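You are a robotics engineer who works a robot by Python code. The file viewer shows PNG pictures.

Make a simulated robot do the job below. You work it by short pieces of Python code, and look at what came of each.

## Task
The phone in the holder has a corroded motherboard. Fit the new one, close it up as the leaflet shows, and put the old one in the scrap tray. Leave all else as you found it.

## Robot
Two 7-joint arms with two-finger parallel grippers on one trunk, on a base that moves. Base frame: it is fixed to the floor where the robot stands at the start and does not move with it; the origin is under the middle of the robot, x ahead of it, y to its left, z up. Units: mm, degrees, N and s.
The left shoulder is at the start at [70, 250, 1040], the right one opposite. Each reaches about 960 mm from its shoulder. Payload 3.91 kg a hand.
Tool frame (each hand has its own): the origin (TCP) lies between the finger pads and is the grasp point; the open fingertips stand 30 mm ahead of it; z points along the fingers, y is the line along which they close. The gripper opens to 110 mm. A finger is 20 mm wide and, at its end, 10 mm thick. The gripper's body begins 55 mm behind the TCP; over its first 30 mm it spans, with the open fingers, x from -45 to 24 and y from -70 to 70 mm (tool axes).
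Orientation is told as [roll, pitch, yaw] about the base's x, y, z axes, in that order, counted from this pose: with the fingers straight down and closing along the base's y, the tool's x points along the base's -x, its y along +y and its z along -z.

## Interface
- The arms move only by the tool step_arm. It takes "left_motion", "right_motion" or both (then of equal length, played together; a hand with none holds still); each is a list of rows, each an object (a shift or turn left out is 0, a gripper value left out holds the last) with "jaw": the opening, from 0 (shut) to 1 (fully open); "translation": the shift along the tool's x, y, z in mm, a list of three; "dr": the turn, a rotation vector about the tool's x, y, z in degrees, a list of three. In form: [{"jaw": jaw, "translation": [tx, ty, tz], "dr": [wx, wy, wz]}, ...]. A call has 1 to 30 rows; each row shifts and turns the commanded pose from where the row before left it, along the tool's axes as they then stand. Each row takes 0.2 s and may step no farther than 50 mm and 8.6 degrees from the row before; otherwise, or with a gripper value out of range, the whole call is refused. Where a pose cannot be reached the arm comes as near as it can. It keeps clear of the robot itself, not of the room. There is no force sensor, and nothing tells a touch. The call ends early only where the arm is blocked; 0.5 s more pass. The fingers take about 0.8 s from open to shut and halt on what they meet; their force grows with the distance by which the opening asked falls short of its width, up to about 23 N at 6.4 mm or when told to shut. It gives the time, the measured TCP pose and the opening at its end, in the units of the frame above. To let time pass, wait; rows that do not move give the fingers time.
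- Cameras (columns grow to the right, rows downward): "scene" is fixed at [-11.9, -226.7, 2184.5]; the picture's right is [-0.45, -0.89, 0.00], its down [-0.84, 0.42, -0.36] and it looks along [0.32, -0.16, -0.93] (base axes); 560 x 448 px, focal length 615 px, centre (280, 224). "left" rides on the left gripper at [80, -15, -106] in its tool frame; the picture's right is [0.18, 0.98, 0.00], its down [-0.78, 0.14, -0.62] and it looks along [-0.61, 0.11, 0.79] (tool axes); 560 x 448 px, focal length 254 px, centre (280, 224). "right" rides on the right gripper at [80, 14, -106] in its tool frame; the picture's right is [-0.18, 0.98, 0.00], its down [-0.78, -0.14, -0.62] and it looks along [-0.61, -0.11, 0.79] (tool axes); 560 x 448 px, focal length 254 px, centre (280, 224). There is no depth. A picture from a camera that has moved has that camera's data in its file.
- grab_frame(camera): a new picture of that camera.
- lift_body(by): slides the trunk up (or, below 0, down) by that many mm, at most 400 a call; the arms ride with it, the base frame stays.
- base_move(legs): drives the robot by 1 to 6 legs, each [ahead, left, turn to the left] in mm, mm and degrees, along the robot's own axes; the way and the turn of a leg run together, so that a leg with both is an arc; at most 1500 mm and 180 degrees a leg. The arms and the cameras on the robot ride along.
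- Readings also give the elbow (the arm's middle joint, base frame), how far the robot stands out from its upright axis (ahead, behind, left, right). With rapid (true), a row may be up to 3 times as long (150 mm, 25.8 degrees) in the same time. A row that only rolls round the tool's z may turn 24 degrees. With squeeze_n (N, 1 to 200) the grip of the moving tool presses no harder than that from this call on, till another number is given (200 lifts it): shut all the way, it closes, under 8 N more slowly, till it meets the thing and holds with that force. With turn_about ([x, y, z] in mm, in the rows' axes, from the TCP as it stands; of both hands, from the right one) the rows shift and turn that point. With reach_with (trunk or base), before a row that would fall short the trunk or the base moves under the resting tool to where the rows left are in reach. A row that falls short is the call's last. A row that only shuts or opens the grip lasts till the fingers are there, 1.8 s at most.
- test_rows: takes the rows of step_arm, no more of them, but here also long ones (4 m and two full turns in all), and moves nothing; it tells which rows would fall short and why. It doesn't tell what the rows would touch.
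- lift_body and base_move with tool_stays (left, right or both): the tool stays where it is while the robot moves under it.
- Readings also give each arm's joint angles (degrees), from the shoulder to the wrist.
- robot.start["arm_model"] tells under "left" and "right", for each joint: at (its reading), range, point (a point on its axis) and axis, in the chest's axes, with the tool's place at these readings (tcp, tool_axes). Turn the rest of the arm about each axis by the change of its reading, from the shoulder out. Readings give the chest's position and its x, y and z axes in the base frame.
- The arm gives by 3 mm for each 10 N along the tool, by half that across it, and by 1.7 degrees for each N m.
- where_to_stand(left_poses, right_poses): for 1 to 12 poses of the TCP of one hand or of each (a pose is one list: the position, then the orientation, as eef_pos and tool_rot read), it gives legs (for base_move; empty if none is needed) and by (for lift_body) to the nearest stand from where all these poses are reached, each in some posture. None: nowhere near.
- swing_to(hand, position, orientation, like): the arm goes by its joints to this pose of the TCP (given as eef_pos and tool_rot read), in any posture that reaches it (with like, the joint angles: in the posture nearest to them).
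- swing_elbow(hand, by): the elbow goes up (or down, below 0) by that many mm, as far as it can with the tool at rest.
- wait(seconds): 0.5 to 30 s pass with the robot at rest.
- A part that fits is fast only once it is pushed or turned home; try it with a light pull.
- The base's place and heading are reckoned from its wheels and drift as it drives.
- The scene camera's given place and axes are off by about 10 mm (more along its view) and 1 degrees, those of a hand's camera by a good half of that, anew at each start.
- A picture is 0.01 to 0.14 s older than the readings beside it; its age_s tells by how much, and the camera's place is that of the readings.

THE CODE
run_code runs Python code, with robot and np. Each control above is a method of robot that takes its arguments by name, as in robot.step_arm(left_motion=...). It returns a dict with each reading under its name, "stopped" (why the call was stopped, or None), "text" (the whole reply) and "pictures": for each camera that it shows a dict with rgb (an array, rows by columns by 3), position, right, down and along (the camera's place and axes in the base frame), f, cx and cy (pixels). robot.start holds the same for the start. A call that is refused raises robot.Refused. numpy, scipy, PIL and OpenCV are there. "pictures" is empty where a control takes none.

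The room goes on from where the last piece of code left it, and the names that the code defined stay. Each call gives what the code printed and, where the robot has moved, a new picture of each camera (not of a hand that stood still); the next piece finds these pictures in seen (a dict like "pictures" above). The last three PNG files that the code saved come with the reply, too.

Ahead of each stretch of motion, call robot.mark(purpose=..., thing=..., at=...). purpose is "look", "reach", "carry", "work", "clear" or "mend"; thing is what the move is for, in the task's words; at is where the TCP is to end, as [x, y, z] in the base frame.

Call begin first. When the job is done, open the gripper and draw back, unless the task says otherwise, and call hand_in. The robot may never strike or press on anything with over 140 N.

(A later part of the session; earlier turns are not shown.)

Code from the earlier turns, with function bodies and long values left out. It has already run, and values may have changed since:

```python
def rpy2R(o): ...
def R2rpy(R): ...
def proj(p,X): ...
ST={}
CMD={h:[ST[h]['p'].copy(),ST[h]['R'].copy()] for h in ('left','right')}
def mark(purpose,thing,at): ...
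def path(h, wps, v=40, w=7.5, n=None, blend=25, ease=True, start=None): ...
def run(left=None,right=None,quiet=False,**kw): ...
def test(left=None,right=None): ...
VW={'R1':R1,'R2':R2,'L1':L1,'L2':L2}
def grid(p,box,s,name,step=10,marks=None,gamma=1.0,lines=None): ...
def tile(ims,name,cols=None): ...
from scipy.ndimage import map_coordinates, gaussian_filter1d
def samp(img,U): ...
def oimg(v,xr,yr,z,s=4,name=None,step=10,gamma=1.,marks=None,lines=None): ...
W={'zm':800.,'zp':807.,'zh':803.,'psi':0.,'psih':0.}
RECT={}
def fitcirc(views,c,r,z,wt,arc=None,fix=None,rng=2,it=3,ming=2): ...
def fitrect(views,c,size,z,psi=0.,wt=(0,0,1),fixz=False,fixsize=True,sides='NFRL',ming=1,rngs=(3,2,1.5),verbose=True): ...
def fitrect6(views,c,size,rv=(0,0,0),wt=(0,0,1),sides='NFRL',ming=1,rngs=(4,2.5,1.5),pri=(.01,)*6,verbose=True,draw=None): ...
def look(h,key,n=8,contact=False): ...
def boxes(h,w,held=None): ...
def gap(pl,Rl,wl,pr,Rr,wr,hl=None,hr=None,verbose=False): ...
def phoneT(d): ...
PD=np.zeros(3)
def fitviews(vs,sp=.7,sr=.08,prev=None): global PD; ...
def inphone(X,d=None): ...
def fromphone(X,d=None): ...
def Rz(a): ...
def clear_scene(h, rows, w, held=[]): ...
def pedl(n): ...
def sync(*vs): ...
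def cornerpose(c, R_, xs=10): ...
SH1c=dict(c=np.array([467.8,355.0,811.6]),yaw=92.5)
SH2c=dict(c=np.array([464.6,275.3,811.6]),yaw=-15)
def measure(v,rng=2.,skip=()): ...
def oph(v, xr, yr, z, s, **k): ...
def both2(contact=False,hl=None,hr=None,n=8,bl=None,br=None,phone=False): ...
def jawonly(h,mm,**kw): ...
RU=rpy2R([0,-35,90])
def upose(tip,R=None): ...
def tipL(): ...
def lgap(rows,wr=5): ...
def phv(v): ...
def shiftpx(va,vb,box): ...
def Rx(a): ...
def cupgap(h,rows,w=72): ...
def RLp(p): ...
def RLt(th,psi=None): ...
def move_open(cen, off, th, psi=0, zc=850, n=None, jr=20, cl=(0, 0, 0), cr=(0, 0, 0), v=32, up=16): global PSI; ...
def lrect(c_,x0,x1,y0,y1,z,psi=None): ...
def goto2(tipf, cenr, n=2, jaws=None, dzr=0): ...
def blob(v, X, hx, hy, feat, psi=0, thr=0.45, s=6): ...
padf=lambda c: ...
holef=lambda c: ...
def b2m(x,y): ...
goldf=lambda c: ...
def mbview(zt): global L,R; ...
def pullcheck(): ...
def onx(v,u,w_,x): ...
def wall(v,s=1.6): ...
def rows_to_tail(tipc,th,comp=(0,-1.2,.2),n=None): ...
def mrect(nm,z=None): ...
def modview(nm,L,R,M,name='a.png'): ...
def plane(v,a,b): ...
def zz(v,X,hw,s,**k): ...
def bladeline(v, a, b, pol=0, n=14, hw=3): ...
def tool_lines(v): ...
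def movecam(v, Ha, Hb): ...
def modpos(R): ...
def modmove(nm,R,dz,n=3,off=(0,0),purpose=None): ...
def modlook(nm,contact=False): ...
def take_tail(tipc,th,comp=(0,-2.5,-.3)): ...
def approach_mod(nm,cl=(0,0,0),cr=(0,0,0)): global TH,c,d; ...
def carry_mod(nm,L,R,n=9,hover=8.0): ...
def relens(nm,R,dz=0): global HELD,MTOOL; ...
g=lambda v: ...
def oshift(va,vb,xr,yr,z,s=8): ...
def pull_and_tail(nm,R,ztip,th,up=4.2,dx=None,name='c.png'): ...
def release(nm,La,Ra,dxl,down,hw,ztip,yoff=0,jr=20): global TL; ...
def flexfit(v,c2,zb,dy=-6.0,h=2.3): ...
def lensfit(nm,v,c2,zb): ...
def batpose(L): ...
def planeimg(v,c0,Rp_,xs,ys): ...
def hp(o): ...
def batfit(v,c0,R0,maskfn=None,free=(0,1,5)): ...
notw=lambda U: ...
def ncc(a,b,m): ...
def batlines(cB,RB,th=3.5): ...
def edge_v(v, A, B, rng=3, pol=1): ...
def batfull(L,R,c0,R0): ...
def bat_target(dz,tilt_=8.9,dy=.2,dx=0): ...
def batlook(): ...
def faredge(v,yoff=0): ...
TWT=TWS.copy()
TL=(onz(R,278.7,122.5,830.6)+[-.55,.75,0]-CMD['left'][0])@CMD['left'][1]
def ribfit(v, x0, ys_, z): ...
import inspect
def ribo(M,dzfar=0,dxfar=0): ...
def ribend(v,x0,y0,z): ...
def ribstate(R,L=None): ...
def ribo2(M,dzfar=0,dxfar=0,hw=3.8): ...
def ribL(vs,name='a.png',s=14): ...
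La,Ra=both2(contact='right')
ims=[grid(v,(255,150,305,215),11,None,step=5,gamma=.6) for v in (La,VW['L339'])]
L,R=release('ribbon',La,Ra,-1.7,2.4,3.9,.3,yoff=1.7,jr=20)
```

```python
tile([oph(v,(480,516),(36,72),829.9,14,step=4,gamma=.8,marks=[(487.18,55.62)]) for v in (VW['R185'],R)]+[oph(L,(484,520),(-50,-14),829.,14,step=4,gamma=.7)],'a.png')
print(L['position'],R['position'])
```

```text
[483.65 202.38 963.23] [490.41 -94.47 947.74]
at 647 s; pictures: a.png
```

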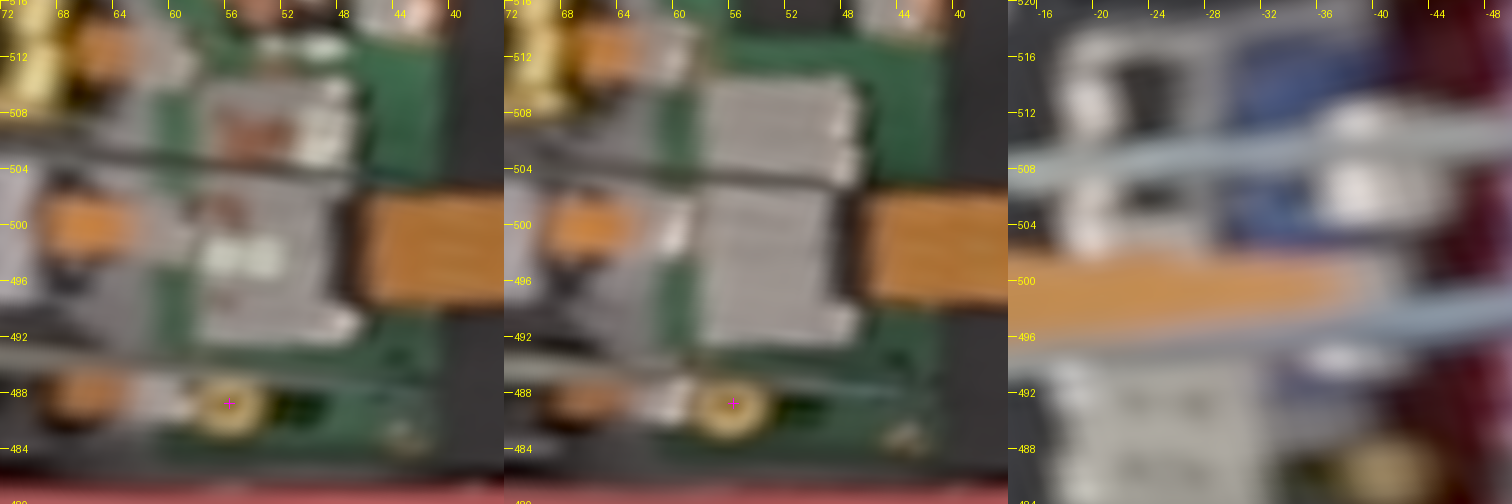

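```python
for nm in ('Pbat','Psh1','Pscr','Phou','Pmb'):
    try: print(nm,np.array(pedl(nm)).round(1).tolist())
    except Exception as e: print(nm,e)
print(SH1c,SH2c)
c_=[]
for k_,v in VW.items():
    try:
        o=[]
        for X in (SH1c,SH2c):
            X=np.array(X)[:3];u=proj(v,X);dd=np.linalg.norm(v['position']-X);el=(v['position'][2]-X[2])/dd
            o.append(30<u[0]<530 and 20<u[1]<250 and el>.6 and dd<260 and (X-v['position'])@v['along']>0)
        if any(o): c_.append((k_,o))
    except Exception as e: pass
print([(k,int(o[0]),int(o[1])) for k,o in c_])
```

```text
Pbat [[453.7, 329.9, 810.7], [483.2, 329.9, 810.7], [483.2, 368.6, 810.7], [453.7, 368.6, 810.7], [453.7, 329.9, 810.7]]
Psh1 [[450.8, 256.5, 810.7], [486.2, 256.5, 810.7], [486.2, 282.2, 810.7], [450.8, 282.1, 810.7], [450.8, 256.5, 810.7]]
Pscr [[533.8, 280.8, 810.7], [572.9, 280.8, 810.7], [572.9, 367.7, 810.7], [533.8, 367.7, 810.7], [533.8, 280.8, 810.7]]
Phou [[613.7, 280.8, 810.7], [653.9, 280.8, 810.7], [653.8, 367.8, 810.7], [613.7, 367.8, 810.7], [613.7, 280.8, 810.7]]
Pmb [[531.4, 187.1, 810.7], [565.5, 187.1, 810.7], [565.5, 201.6, 810.7], [531.4, 201.6, 810.7], [531.4, 187.1, 810.7]]
{'c': array([467.8, 355. , 811.6]), 'yaw': 92.5} {'c': array([464.6, 275.3, 811.6]), 'yaw': -15}
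[]
at 647 s; pictures: none, as the robot has not moved
```

```python
c_=[]
for k_,v in VW.items():
    if 'position' not in v: continue
    o=[]
    for X in (SH1c['c'],SH2c['c']):
        u=proj(v,X);dd=np.linalg.norm(v['position']-X);el=(v['position'][2]-X[2])/dd
        o.append(30<u[0]<530 and 20<u[1]<250 and el>.45 and dd<300 and (X-v['position'])@v['along']>0)
    if any(o): c_.append((k_,o))
print([(k,int(o[0]),int(o[1])) for k,o in c_])
def shrect(S,h,z=None):
    return np.array([S['c']+Rz(S['yaw'])@np.array([a*27.3,b*h/2,0]) for a,b in ((-1,-1),(1,-1),(1,1),(-1,1),(-1,-1))])
ims=[oimg(VW[k],(425,505),(235,395),811.6,5,step=10,gamma=.8,lines=[shrect(SH1c,39.5),shrect(SH2c,26.4),pedl('Pbat'),pedl('Psh1')]) for k in [k for k,o in c_ if o[0] and o[1]][-4:]]
tile(ims,'a.png',cols=2)
```

```text
[('L2', 1, 1), ('L3', 1, 1), ('L4', 1, 1), ('L5', 1, 1), ('L18', 0, 1), ('L19', 0, 1), ('L22', 0, 1), ('L26', 0, 1), ('L160', 0, 1), ('L161', 0, 1), ('L162', 0, 1), ('L163', 0, 1), ('L164', 1, 0), ('L165', 1, 0), ('L166', 1, 1), ('L172', 1, 1), ('L173', 1, 1), ('R245', 0, 1), ('R246', 0, 1), ('R247', 0, 1), ('R248', 0, 1), ('R249', 0, 1), ('R250', 0, 1), ('R251', 0, 1), ('R252', 0, 1), ('NBH', 0, 1)]
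at 647 s; pictures: a.png
```

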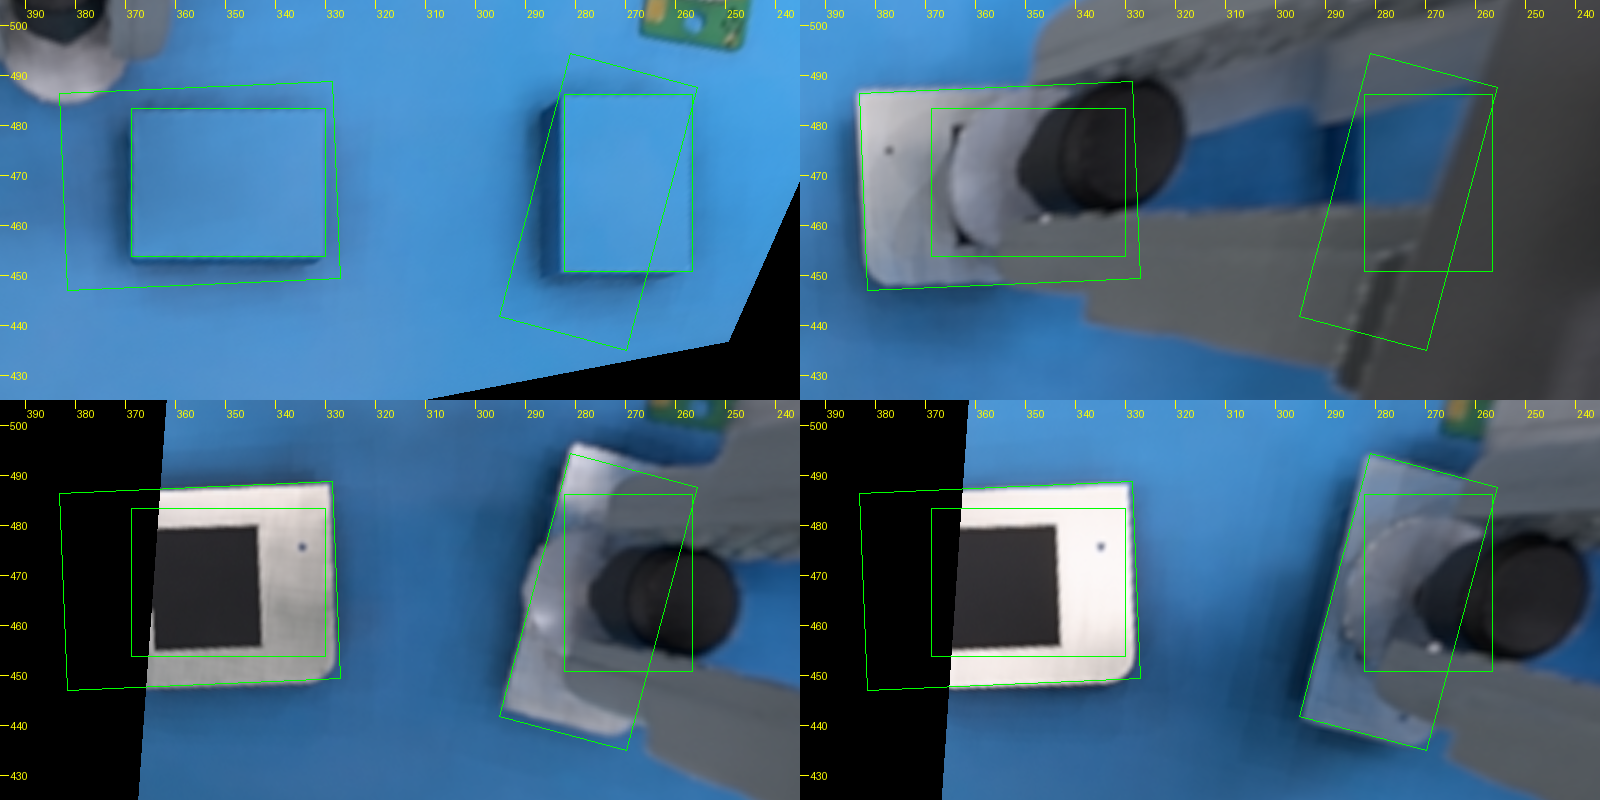

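```python
x=fitrect([VW['L172'],VW['L173'],VW['L166']],SH1c['c'][:2],(39.5,54.6),811.6,psi=2.5,wt=(1,0,-.6),fixz=True,ming=3)
x=fitrect([VW['L172'],VW['L173'],VW['L166']],SH1c['c'][:2],(39.5,54.6),811.6,psi=2.5,wt=(1,0,-.6),fixz=True,fixsize=False,ming=3)
sync(L,R)
t0=tipL();pl0,Rl0=CMD['left'];pr0=CMD['right'][0].copy();xr=(pr0+RU@TWT)[0]
ll=[];rr=[]
for dz,f,j in ((3,0,20),(9,.3,20),(14,.8,16),(16,1,8),(16,1,0),(16,1,0)):
    Rl=RLt(2.9-2.7*f);tp_=t0+[(xr-t0[0])*f,0,dz];ll.append((tp_-Rl@TL,Rl,None));rr.append((pr0+[0,0,dz],RU,j))
LL1,RR1=ll,rr
pl1,Rl1=ll[-1][:2]
RS1=rpy2R([0,-45,2.5]);G1=SH1c['c']+Rz(2.5)@[19.75-6.5,0,0]+[0,0,-1.8]
ph=cornerpose(G1+[0,0,9],RS1)
l2=[(pl1,Rl1,26),(pl1,Rl1,32)]+path('left',[(pl1+[0,40,0],Rl1,50),(ph+[8,-60,50],rpy2R([0,-46,-8]),68),(ph,RS1,68)],v=36,blend=25,start=(pl1,Rl1))
pw=upose([508.5,22,846])
r2=[(rr[-1][0],RU,None)]*4+path('right',[(pw,RU)],v=10,start=(rr[-1][0],RU))
print(len(l2),[round(gap(a[0],a[1],a[2],*r2[min(i,len(r2)-1)][:2],5)) for i,a in enumerate(l2)],clear_scene('left',l2,68),cupgap('left',l2))
print(test(left=ll+l2))
```

```text
rect [467.52 355.74 811.6    1.71  39.5   54.6 ] rms 0.5 NFRNFRNFL
rect [467.5  355.62 811.6    1.79  39.39  54.25] rms 0.48 NFRNFRNFL
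18 [20, 20, 30, 50, 66, 82, 96, 109, 119, 131, 146, 161, 178, 192, 208, 224, 245, 257] [(120, 149), (120, 149), (120, 149), (117, 147), (99, 142), (99, 134), (99, 127), (99, 119), (99, 112), (99, 104), (99, 97), (99, 90), (99, 83), (99, 76), (99, 67), (99, 50), (99, 28), (99, 17)] [120.9, 120.9, 124.9, 133.7, 123.0, 109.3, 98.5, 90.7, 86.5, 79.5, 73.5, 69.6, 68.5, 72.1, 80.6, 96.5, 114.6, 125.5]
every row is in reach
None
at 647 s; pictures: scene
```

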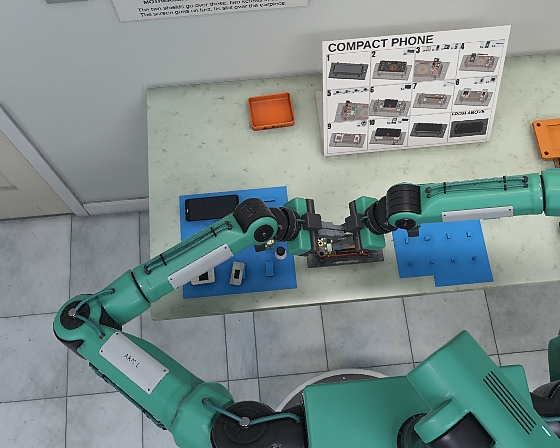

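```python
SH1c=dict(c=np.array([467.5,355.7,811.6]),yaw=91.8)
RS1=rpy2R([0,-45,1.8]);G1=SH1c['c']+Rz(1.8)@[19.75-6.5,0,0]+[0,0,-1.8];ph=cornerpose(G1+[0,0,9],RS1)
l2=[(pl1,Rl1,26),(pl1,Rl1,32)]+path('left',[(pl1+[0,40,0],Rl1,50),(ph+[8,-60,50],rpy2R([0,-46,-8]),68),(ph,RS1,68)],v=36,blend=25,start=(pl1,Rl1))
mark('clear','tweezers, out of the phone',RR1[-1][0])
run(left=LL1,right=RR1,quiet=True);print('w',ST['right']['w'],ST['left']['w'])
if 1.5<ST['right']['w']<4.3:
    mark('reach','left shield',ph)
    run(left=l2,right=r2,quiet=True)
    L,R=both2();print(L['H'][0]-CMD['left'][0],ST['right']['w'])
    x=fitrect([L],SH1c['c'][:2],(39.5,54.6),811.6,psi=1.8,wt=(1,0,-.6),fixz=True,ming=3)
    fc=[L['H'][0]+L['H'][1]@[10,s_*ST['left']['w']/2,30] for s_ in (1,-1)]
    grid(L,(190,90,390,230),7,'a.png',gamma=.8,lines=[proj(L,shrect(SH1c,39.5))],marks=[proj(L,q) for q in fc])
```

```text
w 1.1 1.1
at 649 s; pictures: scene, right, left
```

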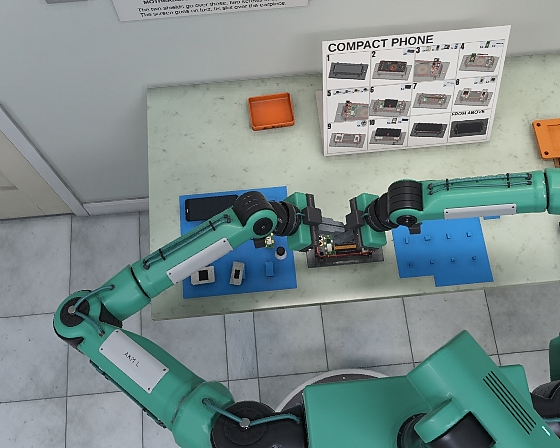

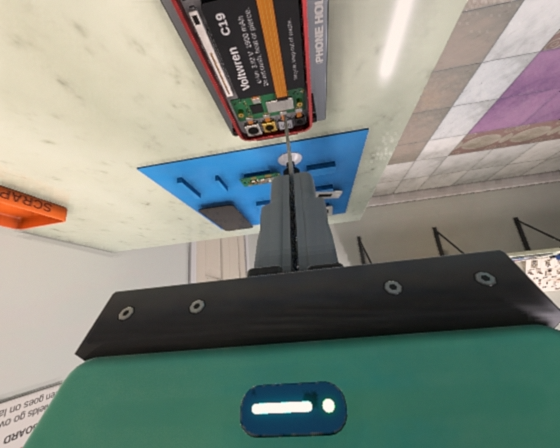

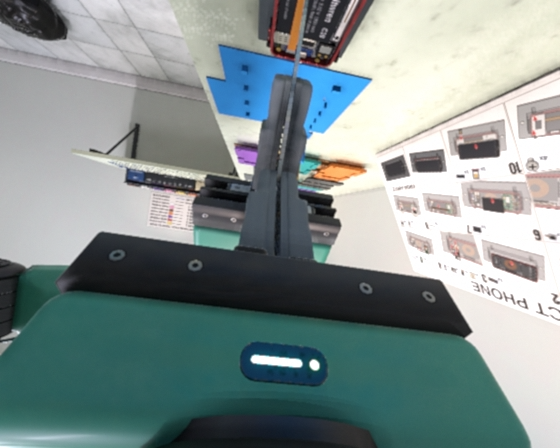

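```python
mark('reach','left shield',ph)
run(left=l2,right=r2,quiet=True)
L,R=both2();print(L['H'][0]-CMD['left'][0],ST['right']['w'])
x=fitrect([L],SH1c['c'][:2],(39.5,54.6),811.6,psi=1.8,wt=(1,0,-.6),fixz=True,ming=3)
fc=[L['H'][0]+L['H'][1]@[10,s_*ST['left']['w']/2,30] for s_ in (1,-1)];print(fc)
grid(L,(190,90,390,230),7,'a.png',gamma=.8,lines=[proj(L,shrect(SH1c,39.5))],marks=[proj(L,q) for q in fc])
```

```text
L [465.85 355.4  847.28] [ -0.16 -45.16   1.7 ] 16 R [507.54   4.1  923.82] [  0.05 -35.01  90.07] 13 PD [ 0.05 -0.    0.21] ['roxN', 'roxF']
[-0.76 -0.27  0.19] 1.1
rect [466.75 355.68 811.6    2.37  39.5   54.6 ] rms 0.08 NFRL
[array([479.13, 389.63, 818.97]), array([481.  , 321.85, 819.1 ])]
at 653 s; pictures: scene, right, left, a.png
```

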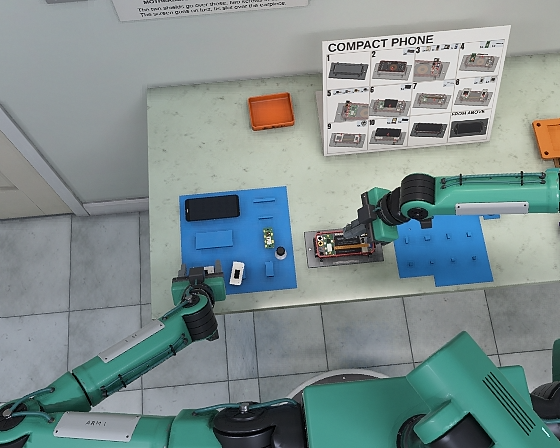

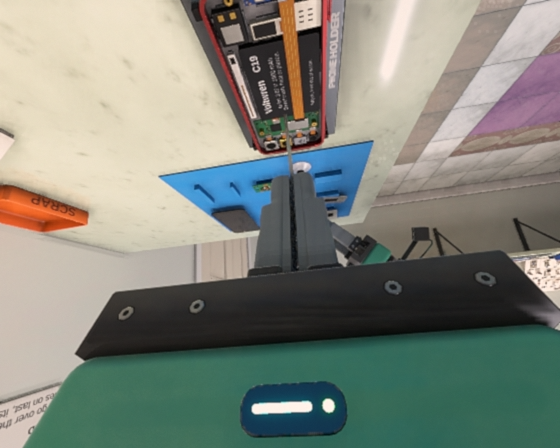

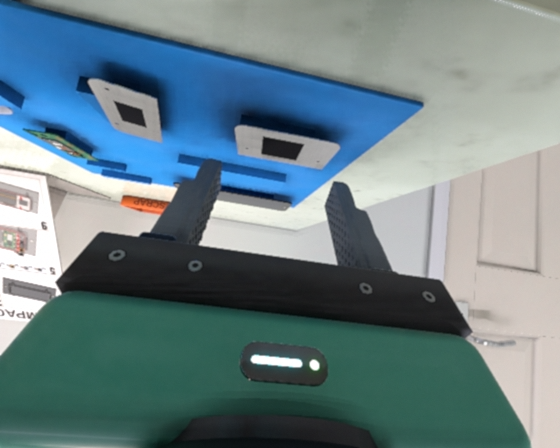

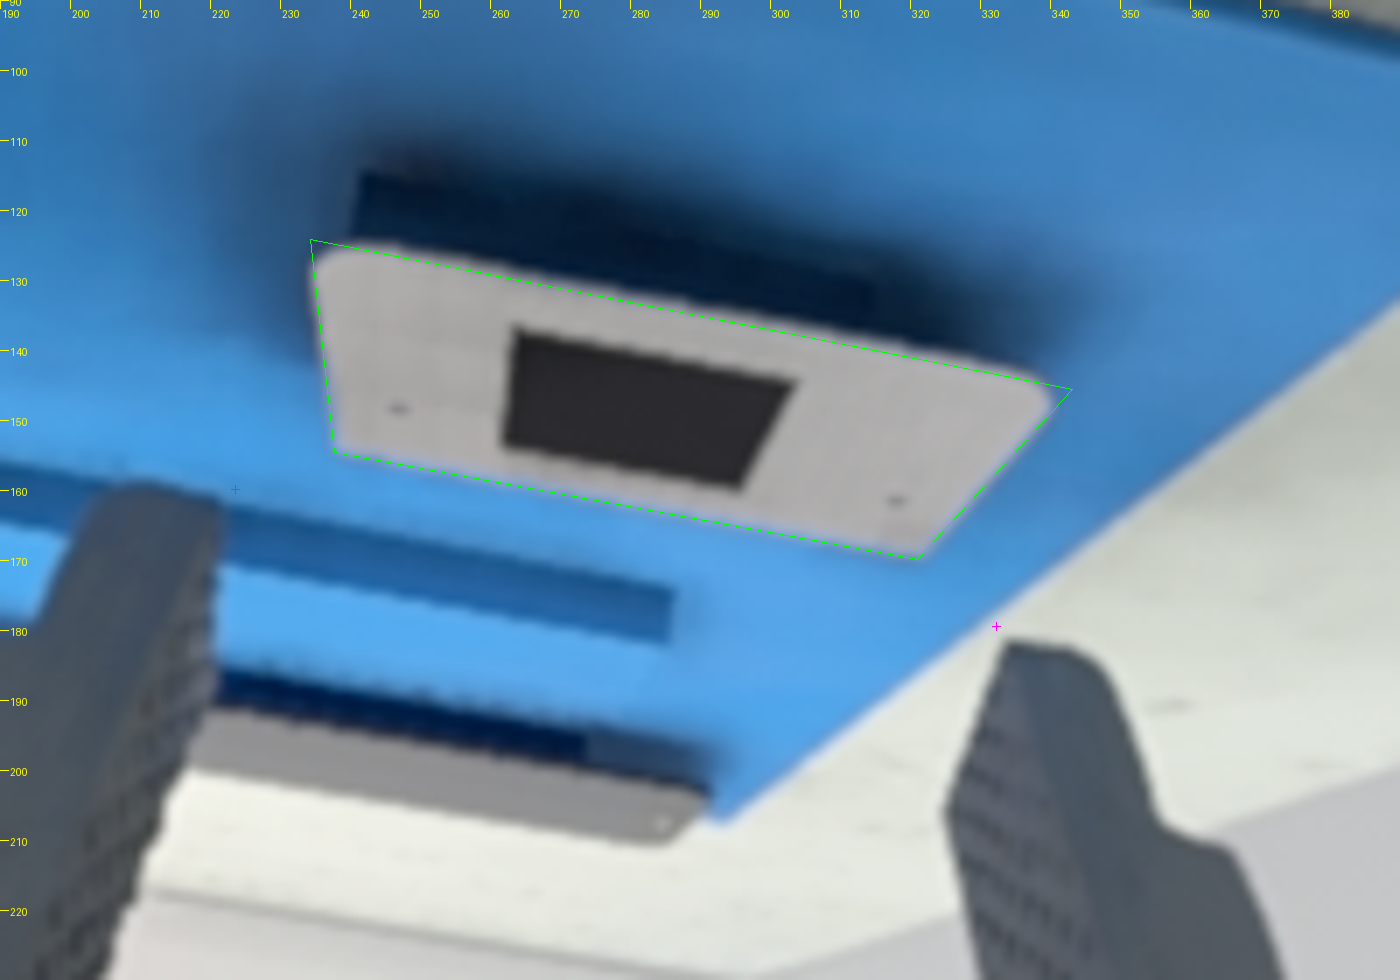

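```python
sync(L,R)
SH1c=dict(c=np.array([467.1,355.7,811.6]),yaw=92.2)
RS1=rpy2R([.15,-45,2.3]);G1=SH1c['c']+Rz(2.2)@[19.75-6.5,0,0]+[0,0,-2.2];pg=cornerpose(G1,RS1)
rows=[(p_,R_,61) for p_,R_,_ in path('left',[(pg,RS1)],n=3)]
mark('reach','left shield',pg)
run(left=rows,quiet=True)
def shlook(S,h,psi,name='a.png',z=811.6):
    L,R=both2();print('lag',L['H'][0]-CMD['left'][0],ST['left']['w'])
    fc=[L['H'][0]+L['H'][1]@[10,s_*ST['left']['w']/2,30] for s_ in (1,-1)];print(fc,(fc[0]+fc[1])/2)
    grid(L,(205,125,355,205),9,name,gamma=.8,lines=[proj(L,shrect(S,h))],marks=[proj(L,q) for q in fc])
    return L,R
L,R=shlook(SH1c,39.5,2.2);print(G1)
x=fitrect([L],SH1c['c'][:2],(39.5,54.6),811.6,psi=2.2,wt=(1,0,-.6),fixz=True,ming=3)
```

```text
L [467.01 354.87 838.06] [  0.14 -45.12   2.38] 13 R [507.42   4.36 923.76] [  0.03 -35.    90.08] 13 PD [ 0.03 -0.    0.21] ['roxN', 'roxF']
lag [ 0.8  -0.7   0.37] 60.8
[array([479.88, 385.9 , 809.86]), array([482.52, 325.16, 809.75])] [481.2  355.53 809.8 ]
[480.34 356.21 809.4 ]
rect [466.54 355.68 811.6    2.24  39.5   54.6 ] rms 0.11 NFRL
at 654 s; pictures: scene, left, a.png
```

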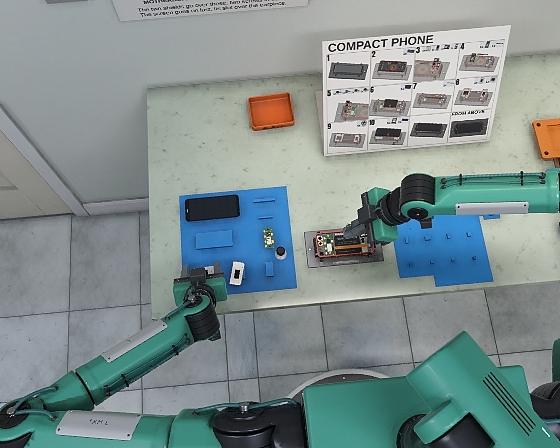

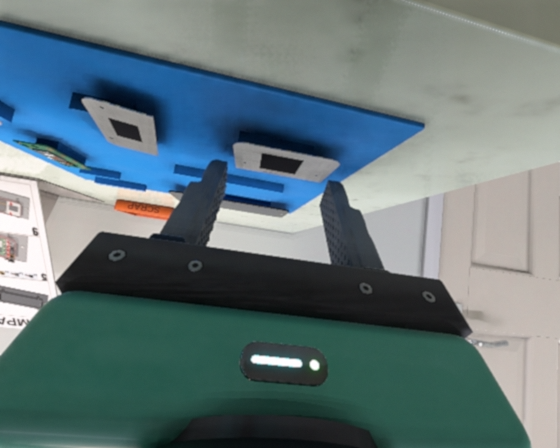

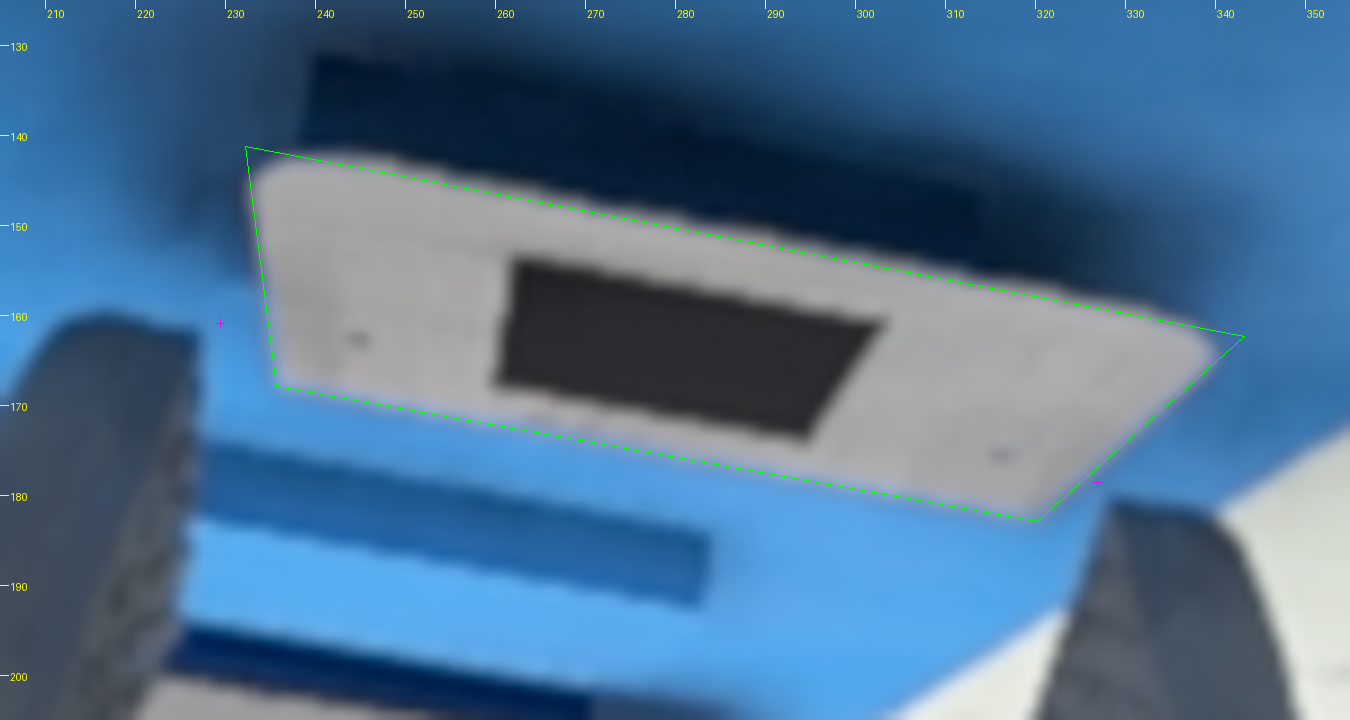

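```python
sync(L)
p0=CMD['left'][0].copy();q=p0+[-.8,.65,-.9]
mark('reach','left shield',q)
run(left=[(p0+[-.6,.5,-.7],RS1,60),(q,RS1,58),(q,RS1,57)],quiet=True)
jawonly('left',46)
L,R=shlook(SH1c,39.5,2.2)
x=fitrect6([L],SH1c['c'],(39.5,54.6),(0,0,2.2),wt=(1,0,-.6),ming=3)
```

```text
left jaw 46 w 53.6 dt 0.9
L [466.6  355.81 836.29] [ -0.14 -44.86   2.54] 14 R [507.5    3.55 923.69] [  0.07 -35.03  90.05] 14 PD [0.05 0.07 0.21] ['roxN', 'roxF', 'royL']
lag [ 0.39  0.29 -0.87] 53.6
[array([479.52, 383.13, 807.92]), array([481.81, 329.58, 808.01])] [480.67 356.36 807.97]
rect [466.96 355.91 811.61  -0.67  -0.23   2.34] rms 0.11 NFRL
at 656 s; pictures: scene, left, a.png
```

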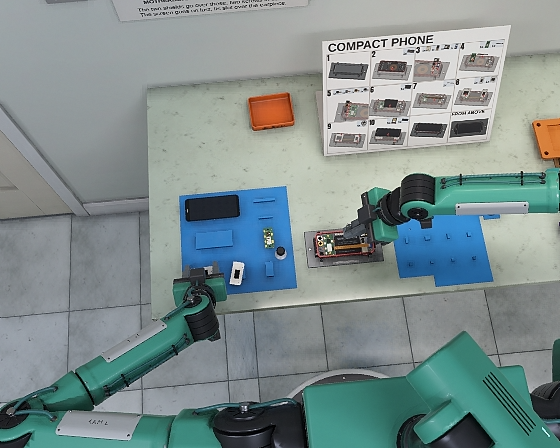

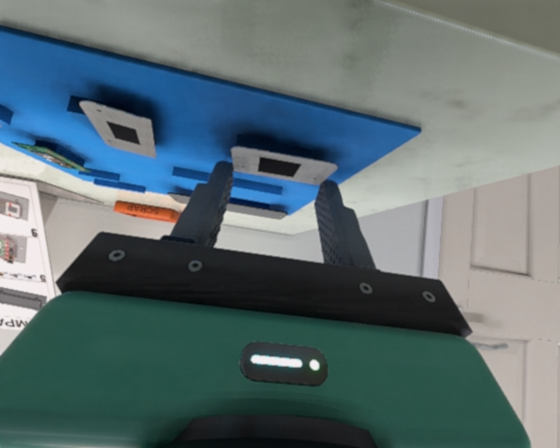

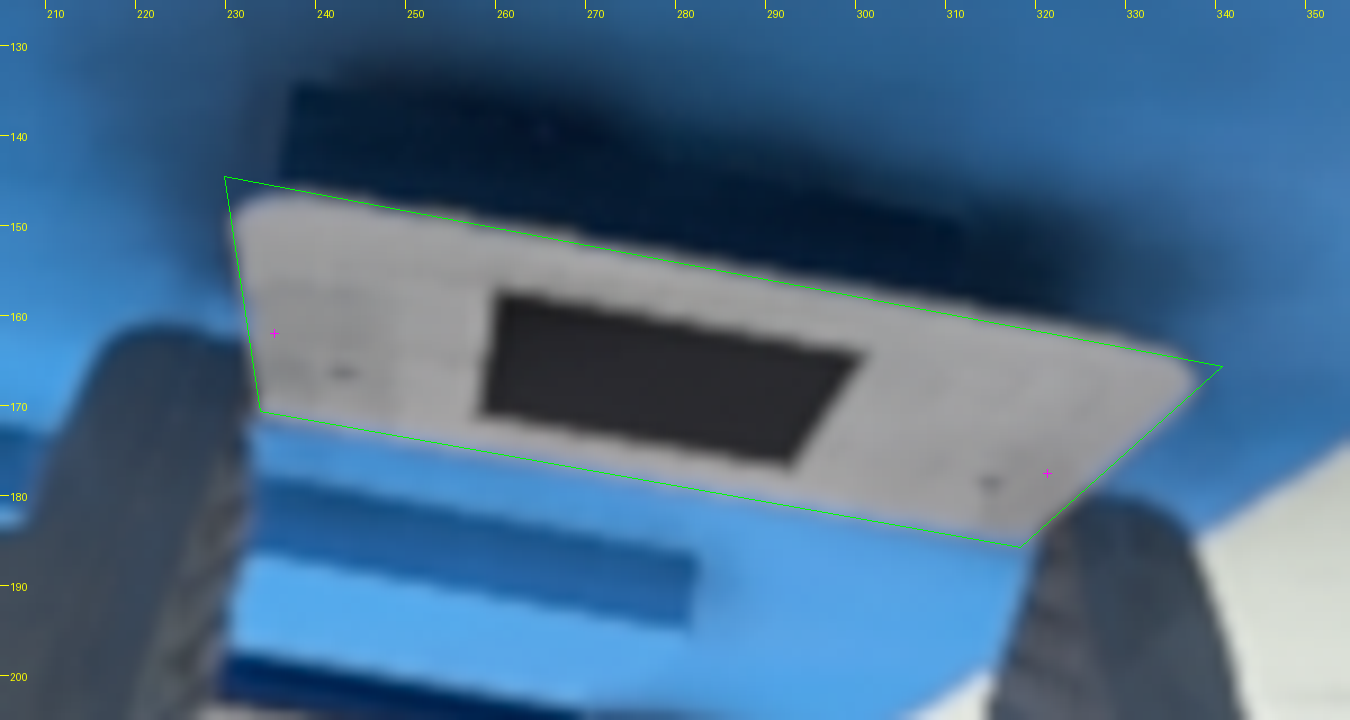

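```python
sync(L);HELD=L
def holdpart(v,c,Rs): return ((np.asarray(c)-v['H'][0])@v['H'][1], v['H'][1].T@Rs)
SHT=holdpart(L,[466.9,355.9,811.6],Rz(92.35))
def partpose(v): return v['H'][0]+v['H'][1]@SHT[0], v['H'][1]@SHT[1]
def handfor(c,Rs):
    Rh=Rs@SHT[1].T;return np.asarray(c)-Rh@SHT[0],Rh
Q,q_=phoneT(PD)
Rs=Q@Rx(-7.3);edge=fromphone(np.array([508.55,81.6,831.7]));cS=edge-Rs@[0,19.75,0]
pt,Rt=handfor(cS,Rs);print(pt,R2rpy(Rt),'corner',pt+Rt@[10,0,30])
p0,Ra=CMD['left']
ph=pt+[0,-.5,5.5]
rows=path('left',[(p0+[0,0,22],Ra),(p0+[8,-50,46],Rz(-18)@Ra),(ph+[-4,45,20],Rz(10)@Rx(4)@Rt),(ph+[0,4,8],Rt),(ph,Rt)],v=30,w=6.5,blend=16)
print(len(rows),[round(gap(a[0],a[1],54,*CMD['right'],2)) for a in rows],cupgap('left',rows,54),clear_scene('left',rows,54))
print([(a[0]+a[1]@SHT[0]).round().tolist() for a in rows]);print(test(left=rows))
```

```text
[508.35  65.52 858.66] [ -0.18 -52.16 -89.57] corner [508.39  47.96 832.36]
17 [256, 247, 233, 221, 208, 195, 180, 161, 143, 126, 109, 94, 80, 66, 53, 46, 47] [133.0, 124.1, 110.4, 94.3, 77.3, 61.3, 47.8, 38.3, 30.6, 28.4, 27.4, 30.3, 42.2, 56.3, 62.5, 35.4, 22.5] [(99, 20), (99, 35), (99, 43), (99, 50), (99, 53), (99, 53), (99, 53), (99, 53), (99, 53), (99, 54), (99, 54), (99, 54), (99, 55), (28, 55), (20, 52), (12, 44), (4, 36)]
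[[467.0, 355.0, 825.0], [469.0, 343.0, 840.0], [472.0, 326.0, 848.0], [475.0, 308.0, 856.0], [478.0, 290.0, 858.0], [480.0, 271.0, 858.0], [483.0, 251.0, 858.0], [486.0, 232.0, 858.0], [489.0, 213.0, 858.0], [492.0, 194.0, 859.0], [495.0, 175.0, 859.0], [498.0, 155.0, 859.0], [501.0, 136.0, 859.0], [503.0, 117.0, 859.0], [506.0, 95.0, 856.0], [508.0, 71.0, 848.0], [508.0, 62.0, 840.0]]
every row is in reach
None
at 656 s; pictures: scene
```

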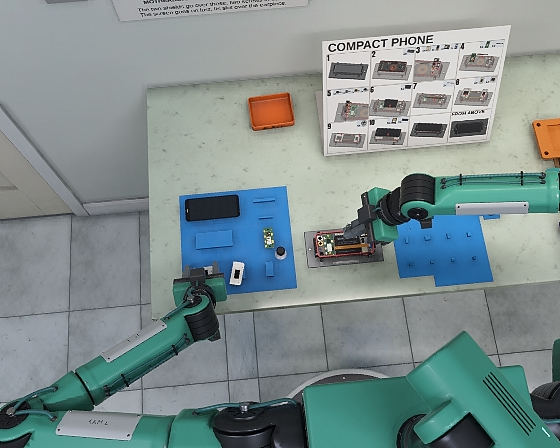

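```python
mark('carry','left shield',ph)
run(left=rows,quiet=True)
def shpts(c,Rs,h,hw=27.3): return np.array([c+Rs@np.array([a*hw,b*h/2,0]) for a,b in ((-1,-1),(1,-1),(1,1),(-1,1),(-1,-1))])
def shview(L,R,h,name='a.png'):
    cS,Rs=partpose(L);P=shpts(cS,Rs,h)
    print('w',ST['left']['w'],'lag',L['H'][0]-CMD['left'][0],'corners in phone',np.array([inphone(x) for x in P[:4]]).round(2).tolist(),'finger',inphone(L['H'][0]+L['H'][1]@[10,0,30]))
    ims=[]
    for v in (L,R):
        U=proj(v,P);b=(int(U[:,0].min()-14),int(U[:,1].min()-14),int(U[:,0].max()+14),int(U[:,1].max()+14));ims.append(grid(v,b,min(1300/(b[2]-b[0]),560/(b[3]-b[1])),None,gamma=.75,lines=[U]))
    tile(ims,name,cols=1)
L,R=both2();shview(L,R,39.5);print(shiftpx(HELD,L,(250,150,310,182)))
```

```text
L [507.57  64.72 863.97] [ -0.11 -52.34 -89.64] 4 R [508.02   3.51 923.85] [  0.06 -35.03  90.06] 10 PD [ 0.02 -0.    0.18] ['roxN', 'roxF']
w 53.6 lag [-0.78 -0.3  -0.19] corners in phone [[480.49, 41.62, 842.08], [535.09, 41.64, 842.12], [535.08, 80.8, 836.98], [480.48, 80.79, 836.94]] finger [507.68  47.08 837.72]
(array([-0.04, -0.46], dtype=float32), 0.915)
at 660 s; pictures: scene, left, a.png
```

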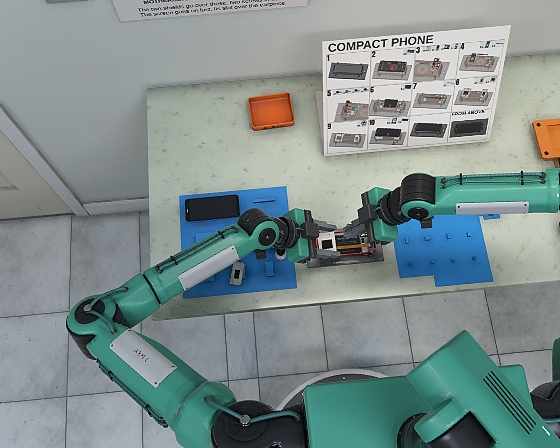

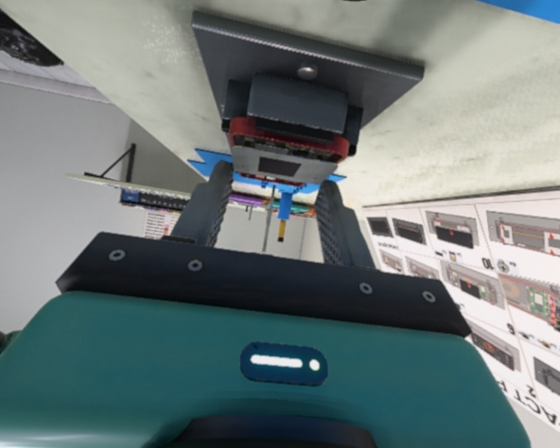

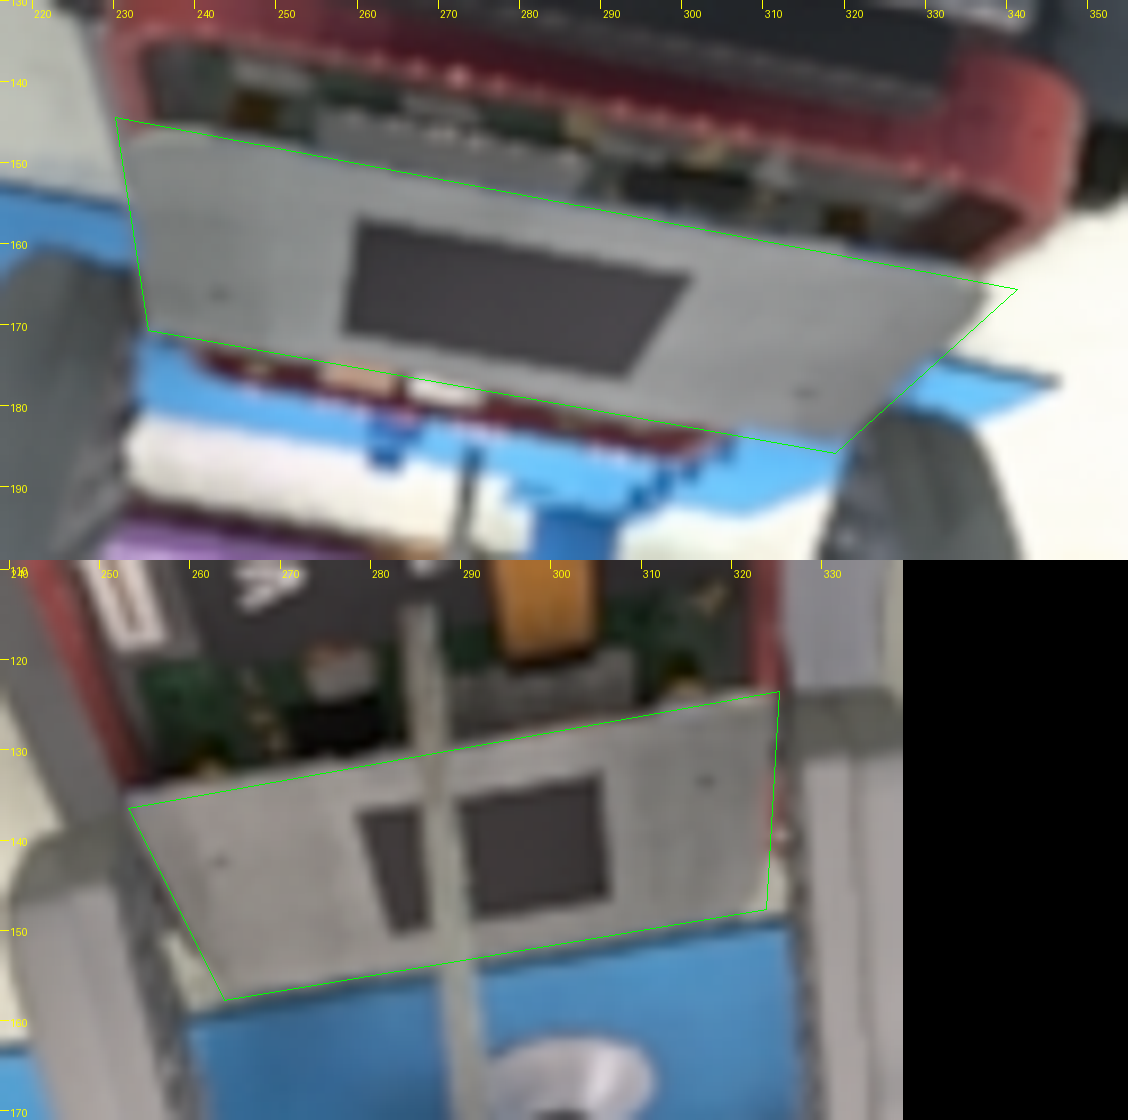

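```python
def edges_x(v,yz,x0,wt,rng=3.,sgn=1):
    xs_=x0+np.arange(-rng-1.5,rng+1.51,.05);pr=np.mean([samp(v['rgbf'],proj(v,np.c_[xs_,0*xs_+y,0*xs_+z])[None])[0]@np.array(wt) for y,z in yz],0)
    g_=sgn*gaussian_filter1d(pr,6,order=1);i=30+np.argmax(g_[30:-30]);w_=np.clip(g_[i-20:i+21]-.6*g_[i],0,None);return round(float(w_@xs_[i-20:i+21]/w_.sum()),2),round(float(g_[i]*20),1)
Lp,Rp=phv(L),phv(R);red=(1,-.5,-.5)
yz=[(y,z) for y in (74,76,78) for z in (830.5,831.5)]
print('L rim',edges_x(Lp,yz,478.7,red),edges_x(Lp,yz,538.3,red,sgn=-1))
for ys_ in ((-10,-5,0,5),(25,30,35,40)):
    yz=[(y,832.3) for y in ys_]
    print('R rim',ys_,edges_x(Rp,yz,478.7,red,2),edges_x(Rp,yz,481,red,2,-1),edges_x(Rp,yz,536.2,red,2),edges_x(Rp,yz,538.3,red,2,-1))
cS,Rs=partpose(L)
def padx(v,cS,Rs,ys_=(-4,-2,0,2,4),x0=11.):
    yz=[tuple(inphone(cS+Rs@[0,y,0])[1:]) for y in ys_];xc=inphone(cS)[0]
    a,b=edges_x(v,yz,xc-x0,(1,1,1),3,-1),edges_x(v,yz,xc+x0,(1,1,1),3,1);return a,b,round((a[0]+b[0])/2,2)
print('pad L',padx(Lp,cS,Rs),'pad R',padx(Rp,cS,Rs),inphone(cS))
print({k:round(W[k],2) for k in W if k.startswith(('pad1','pad2','sh1','rox','rix','roy','riy','zsh','psis2','act'))})
```

```text
L rim (478.56, 29.4) (538.46, 21.8)
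R rim (-10, -5, 0, 5) (478.72, 67.2) (481.03, 60.6) (535.65, 39.5) (538.18, 47.4)
R rim (25, 30, 35, 40) (478.81, 30.2) (481.33, 26.9) (535.57, 21.4) (538.31, 26.7)
pad L ((495.0, 202.5), (516.51, 190.7), 505.75) pad R ((495.39, 144.0), (516.86, 176.8), 506.12) [507.79  61.21 839.53]
{'act.x0': 481.55, 'act.x1': 535.57, 'act.y0': -39.56, 'act.y1': 74.4, 'zsh': 831.42, 'pad1.x0': 495.8, 'pad1.x1': 517.38, 'pad1.y0': 50.95, 'pad1.y1': 75.51, 'pad2.x0': 495.68, 'pad2.x1': 517.23, 'pad2.y0': -36.94, 'pad2.y1': -25.46, 'sh1.x0': 484.0, 'sh1.x1': 533.0, 'sh1.y0': 43.53, 'sh1.y1': 80.0, 'psis2': -0.02, 'rox.x0': np.float64(478.7), 'rox.x1': np.float64(538.33), 'rox.y0': -14.0, 'rox.y1': 64.0, 'roy.x0': 489.0, 'roy.x1': 528.0, 'roy.y0': np.float64(-47.06), 'roy.y1': np.float64(85.48), 'rix.x0': np.float64(480.99), 'rix.x1': np.float64(536.2), 'rix.y0': -30.0, 'rix.y1': 72.0, 'riy.x0': 489.0, 'riy.x1': 528.0, 'riy.y0': -44.7, 'riy.y1': np.float64(83.1)}
at 660 s; pictures: none, as the robot has not moved
```

```python
sync(L);p0,Ra=CMD['left'][0].copy(),CMD['left'][1]
e=np.array([.72,.7,-3.4])
mark('carry','left shield',p0+e)
run(left=[(p0+e*[.7,.5,.4],Ra,None),(p0+e*[1,1,.8],Ra,None),(p0+e,Ra,None)],quiet=True)
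L,R=both2();shview(L,R,39.5)
def shx(L,R,x0=11,off=-1.95):
    Lp,Rp=phv(L),phv(R);cS,Rs=partpose(L)
    yz=[(y,z) for y in (74,76,78) for z in (830.5,831.5)];rl=(edges_x(Lp,yz,478.7,red)[0]+edges_x(Lp,yz,538.3,red,sgn=-1)[0])/2
    print('rim L',round(rl,2),'pad L',padx(Lp,cS,Rs)[2],'pad R',padx(Rp,cS,Rs)[2],'want 506.57')
shx(L,R)
```

```text
L [509.33  65.19 861.21] [ -0.12 -52.37 -89.56] 5 R [507.95   3.53 923.75] [  0.07 -35.04  90.07] 10 PD [-0.03 -0.    0.21] ['roxN', 'roxN', 'roxF']
w 53.6 lag [ 1.05 -0.23  0.65] corners in phone [[482.35, 42.05, 839.34], [536.95, 42.11, 839.38], [536.92, 81.27, 834.22], [482.32, 81.21, 834.18]] finger [509.54  47.53 834.98]
rim L 508.67 pad L 507.61 pad R 507.76 want 506.57
at 661 s; pictures: scene, left, a.png
```

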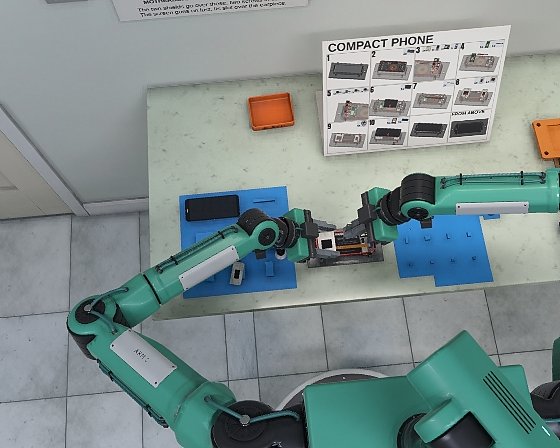

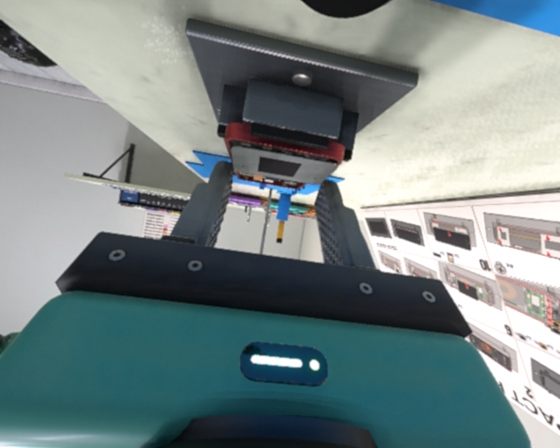

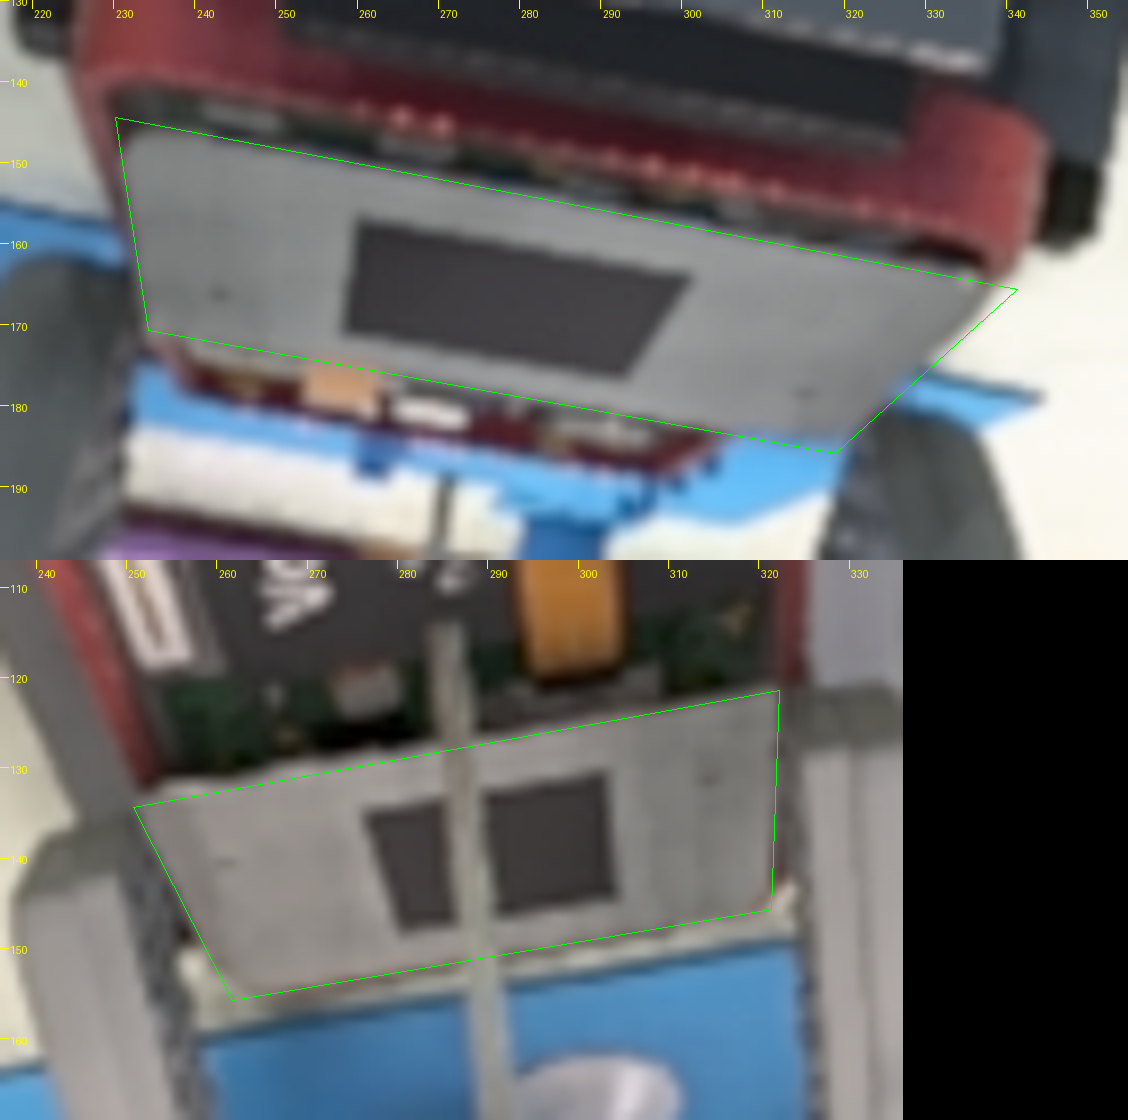

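```python
sync(L);p0,Ra=CMD['left'][0].copy(),CMD['left'][1]
e=np.array([-1.05,.2,-1.0])
run(left=[(p0+e*[.8,.5,.3],Ra,None),(p0+e,Ra,None)],quiet=True)
L,R=both2();shview(L,R,39.5);shx(L,R)
```

```text
L [507.99  66.34 860.79] [  0.   -52.36 -89.63] 5 R [507.96   3.56 923.82] [  0.07 -35.04  90.07] 10 PD [ 0.01 -0.    0.17] ['roxF', 'roxN', 'roxF']
w 53.6 lag [-0.29  0.96  0.58] corners in phone [[480.99, 43.19, 838.88], [535.59, 43.3, 838.99], [535.52, 82.46, 833.83], [480.92, 82.35, 833.73]] finger [508.18  48.7  834.55]
rim L 508.49 pad L 506.24 pad R 506.53 want 506.57
at 662 s; pictures: scene, a.png
```

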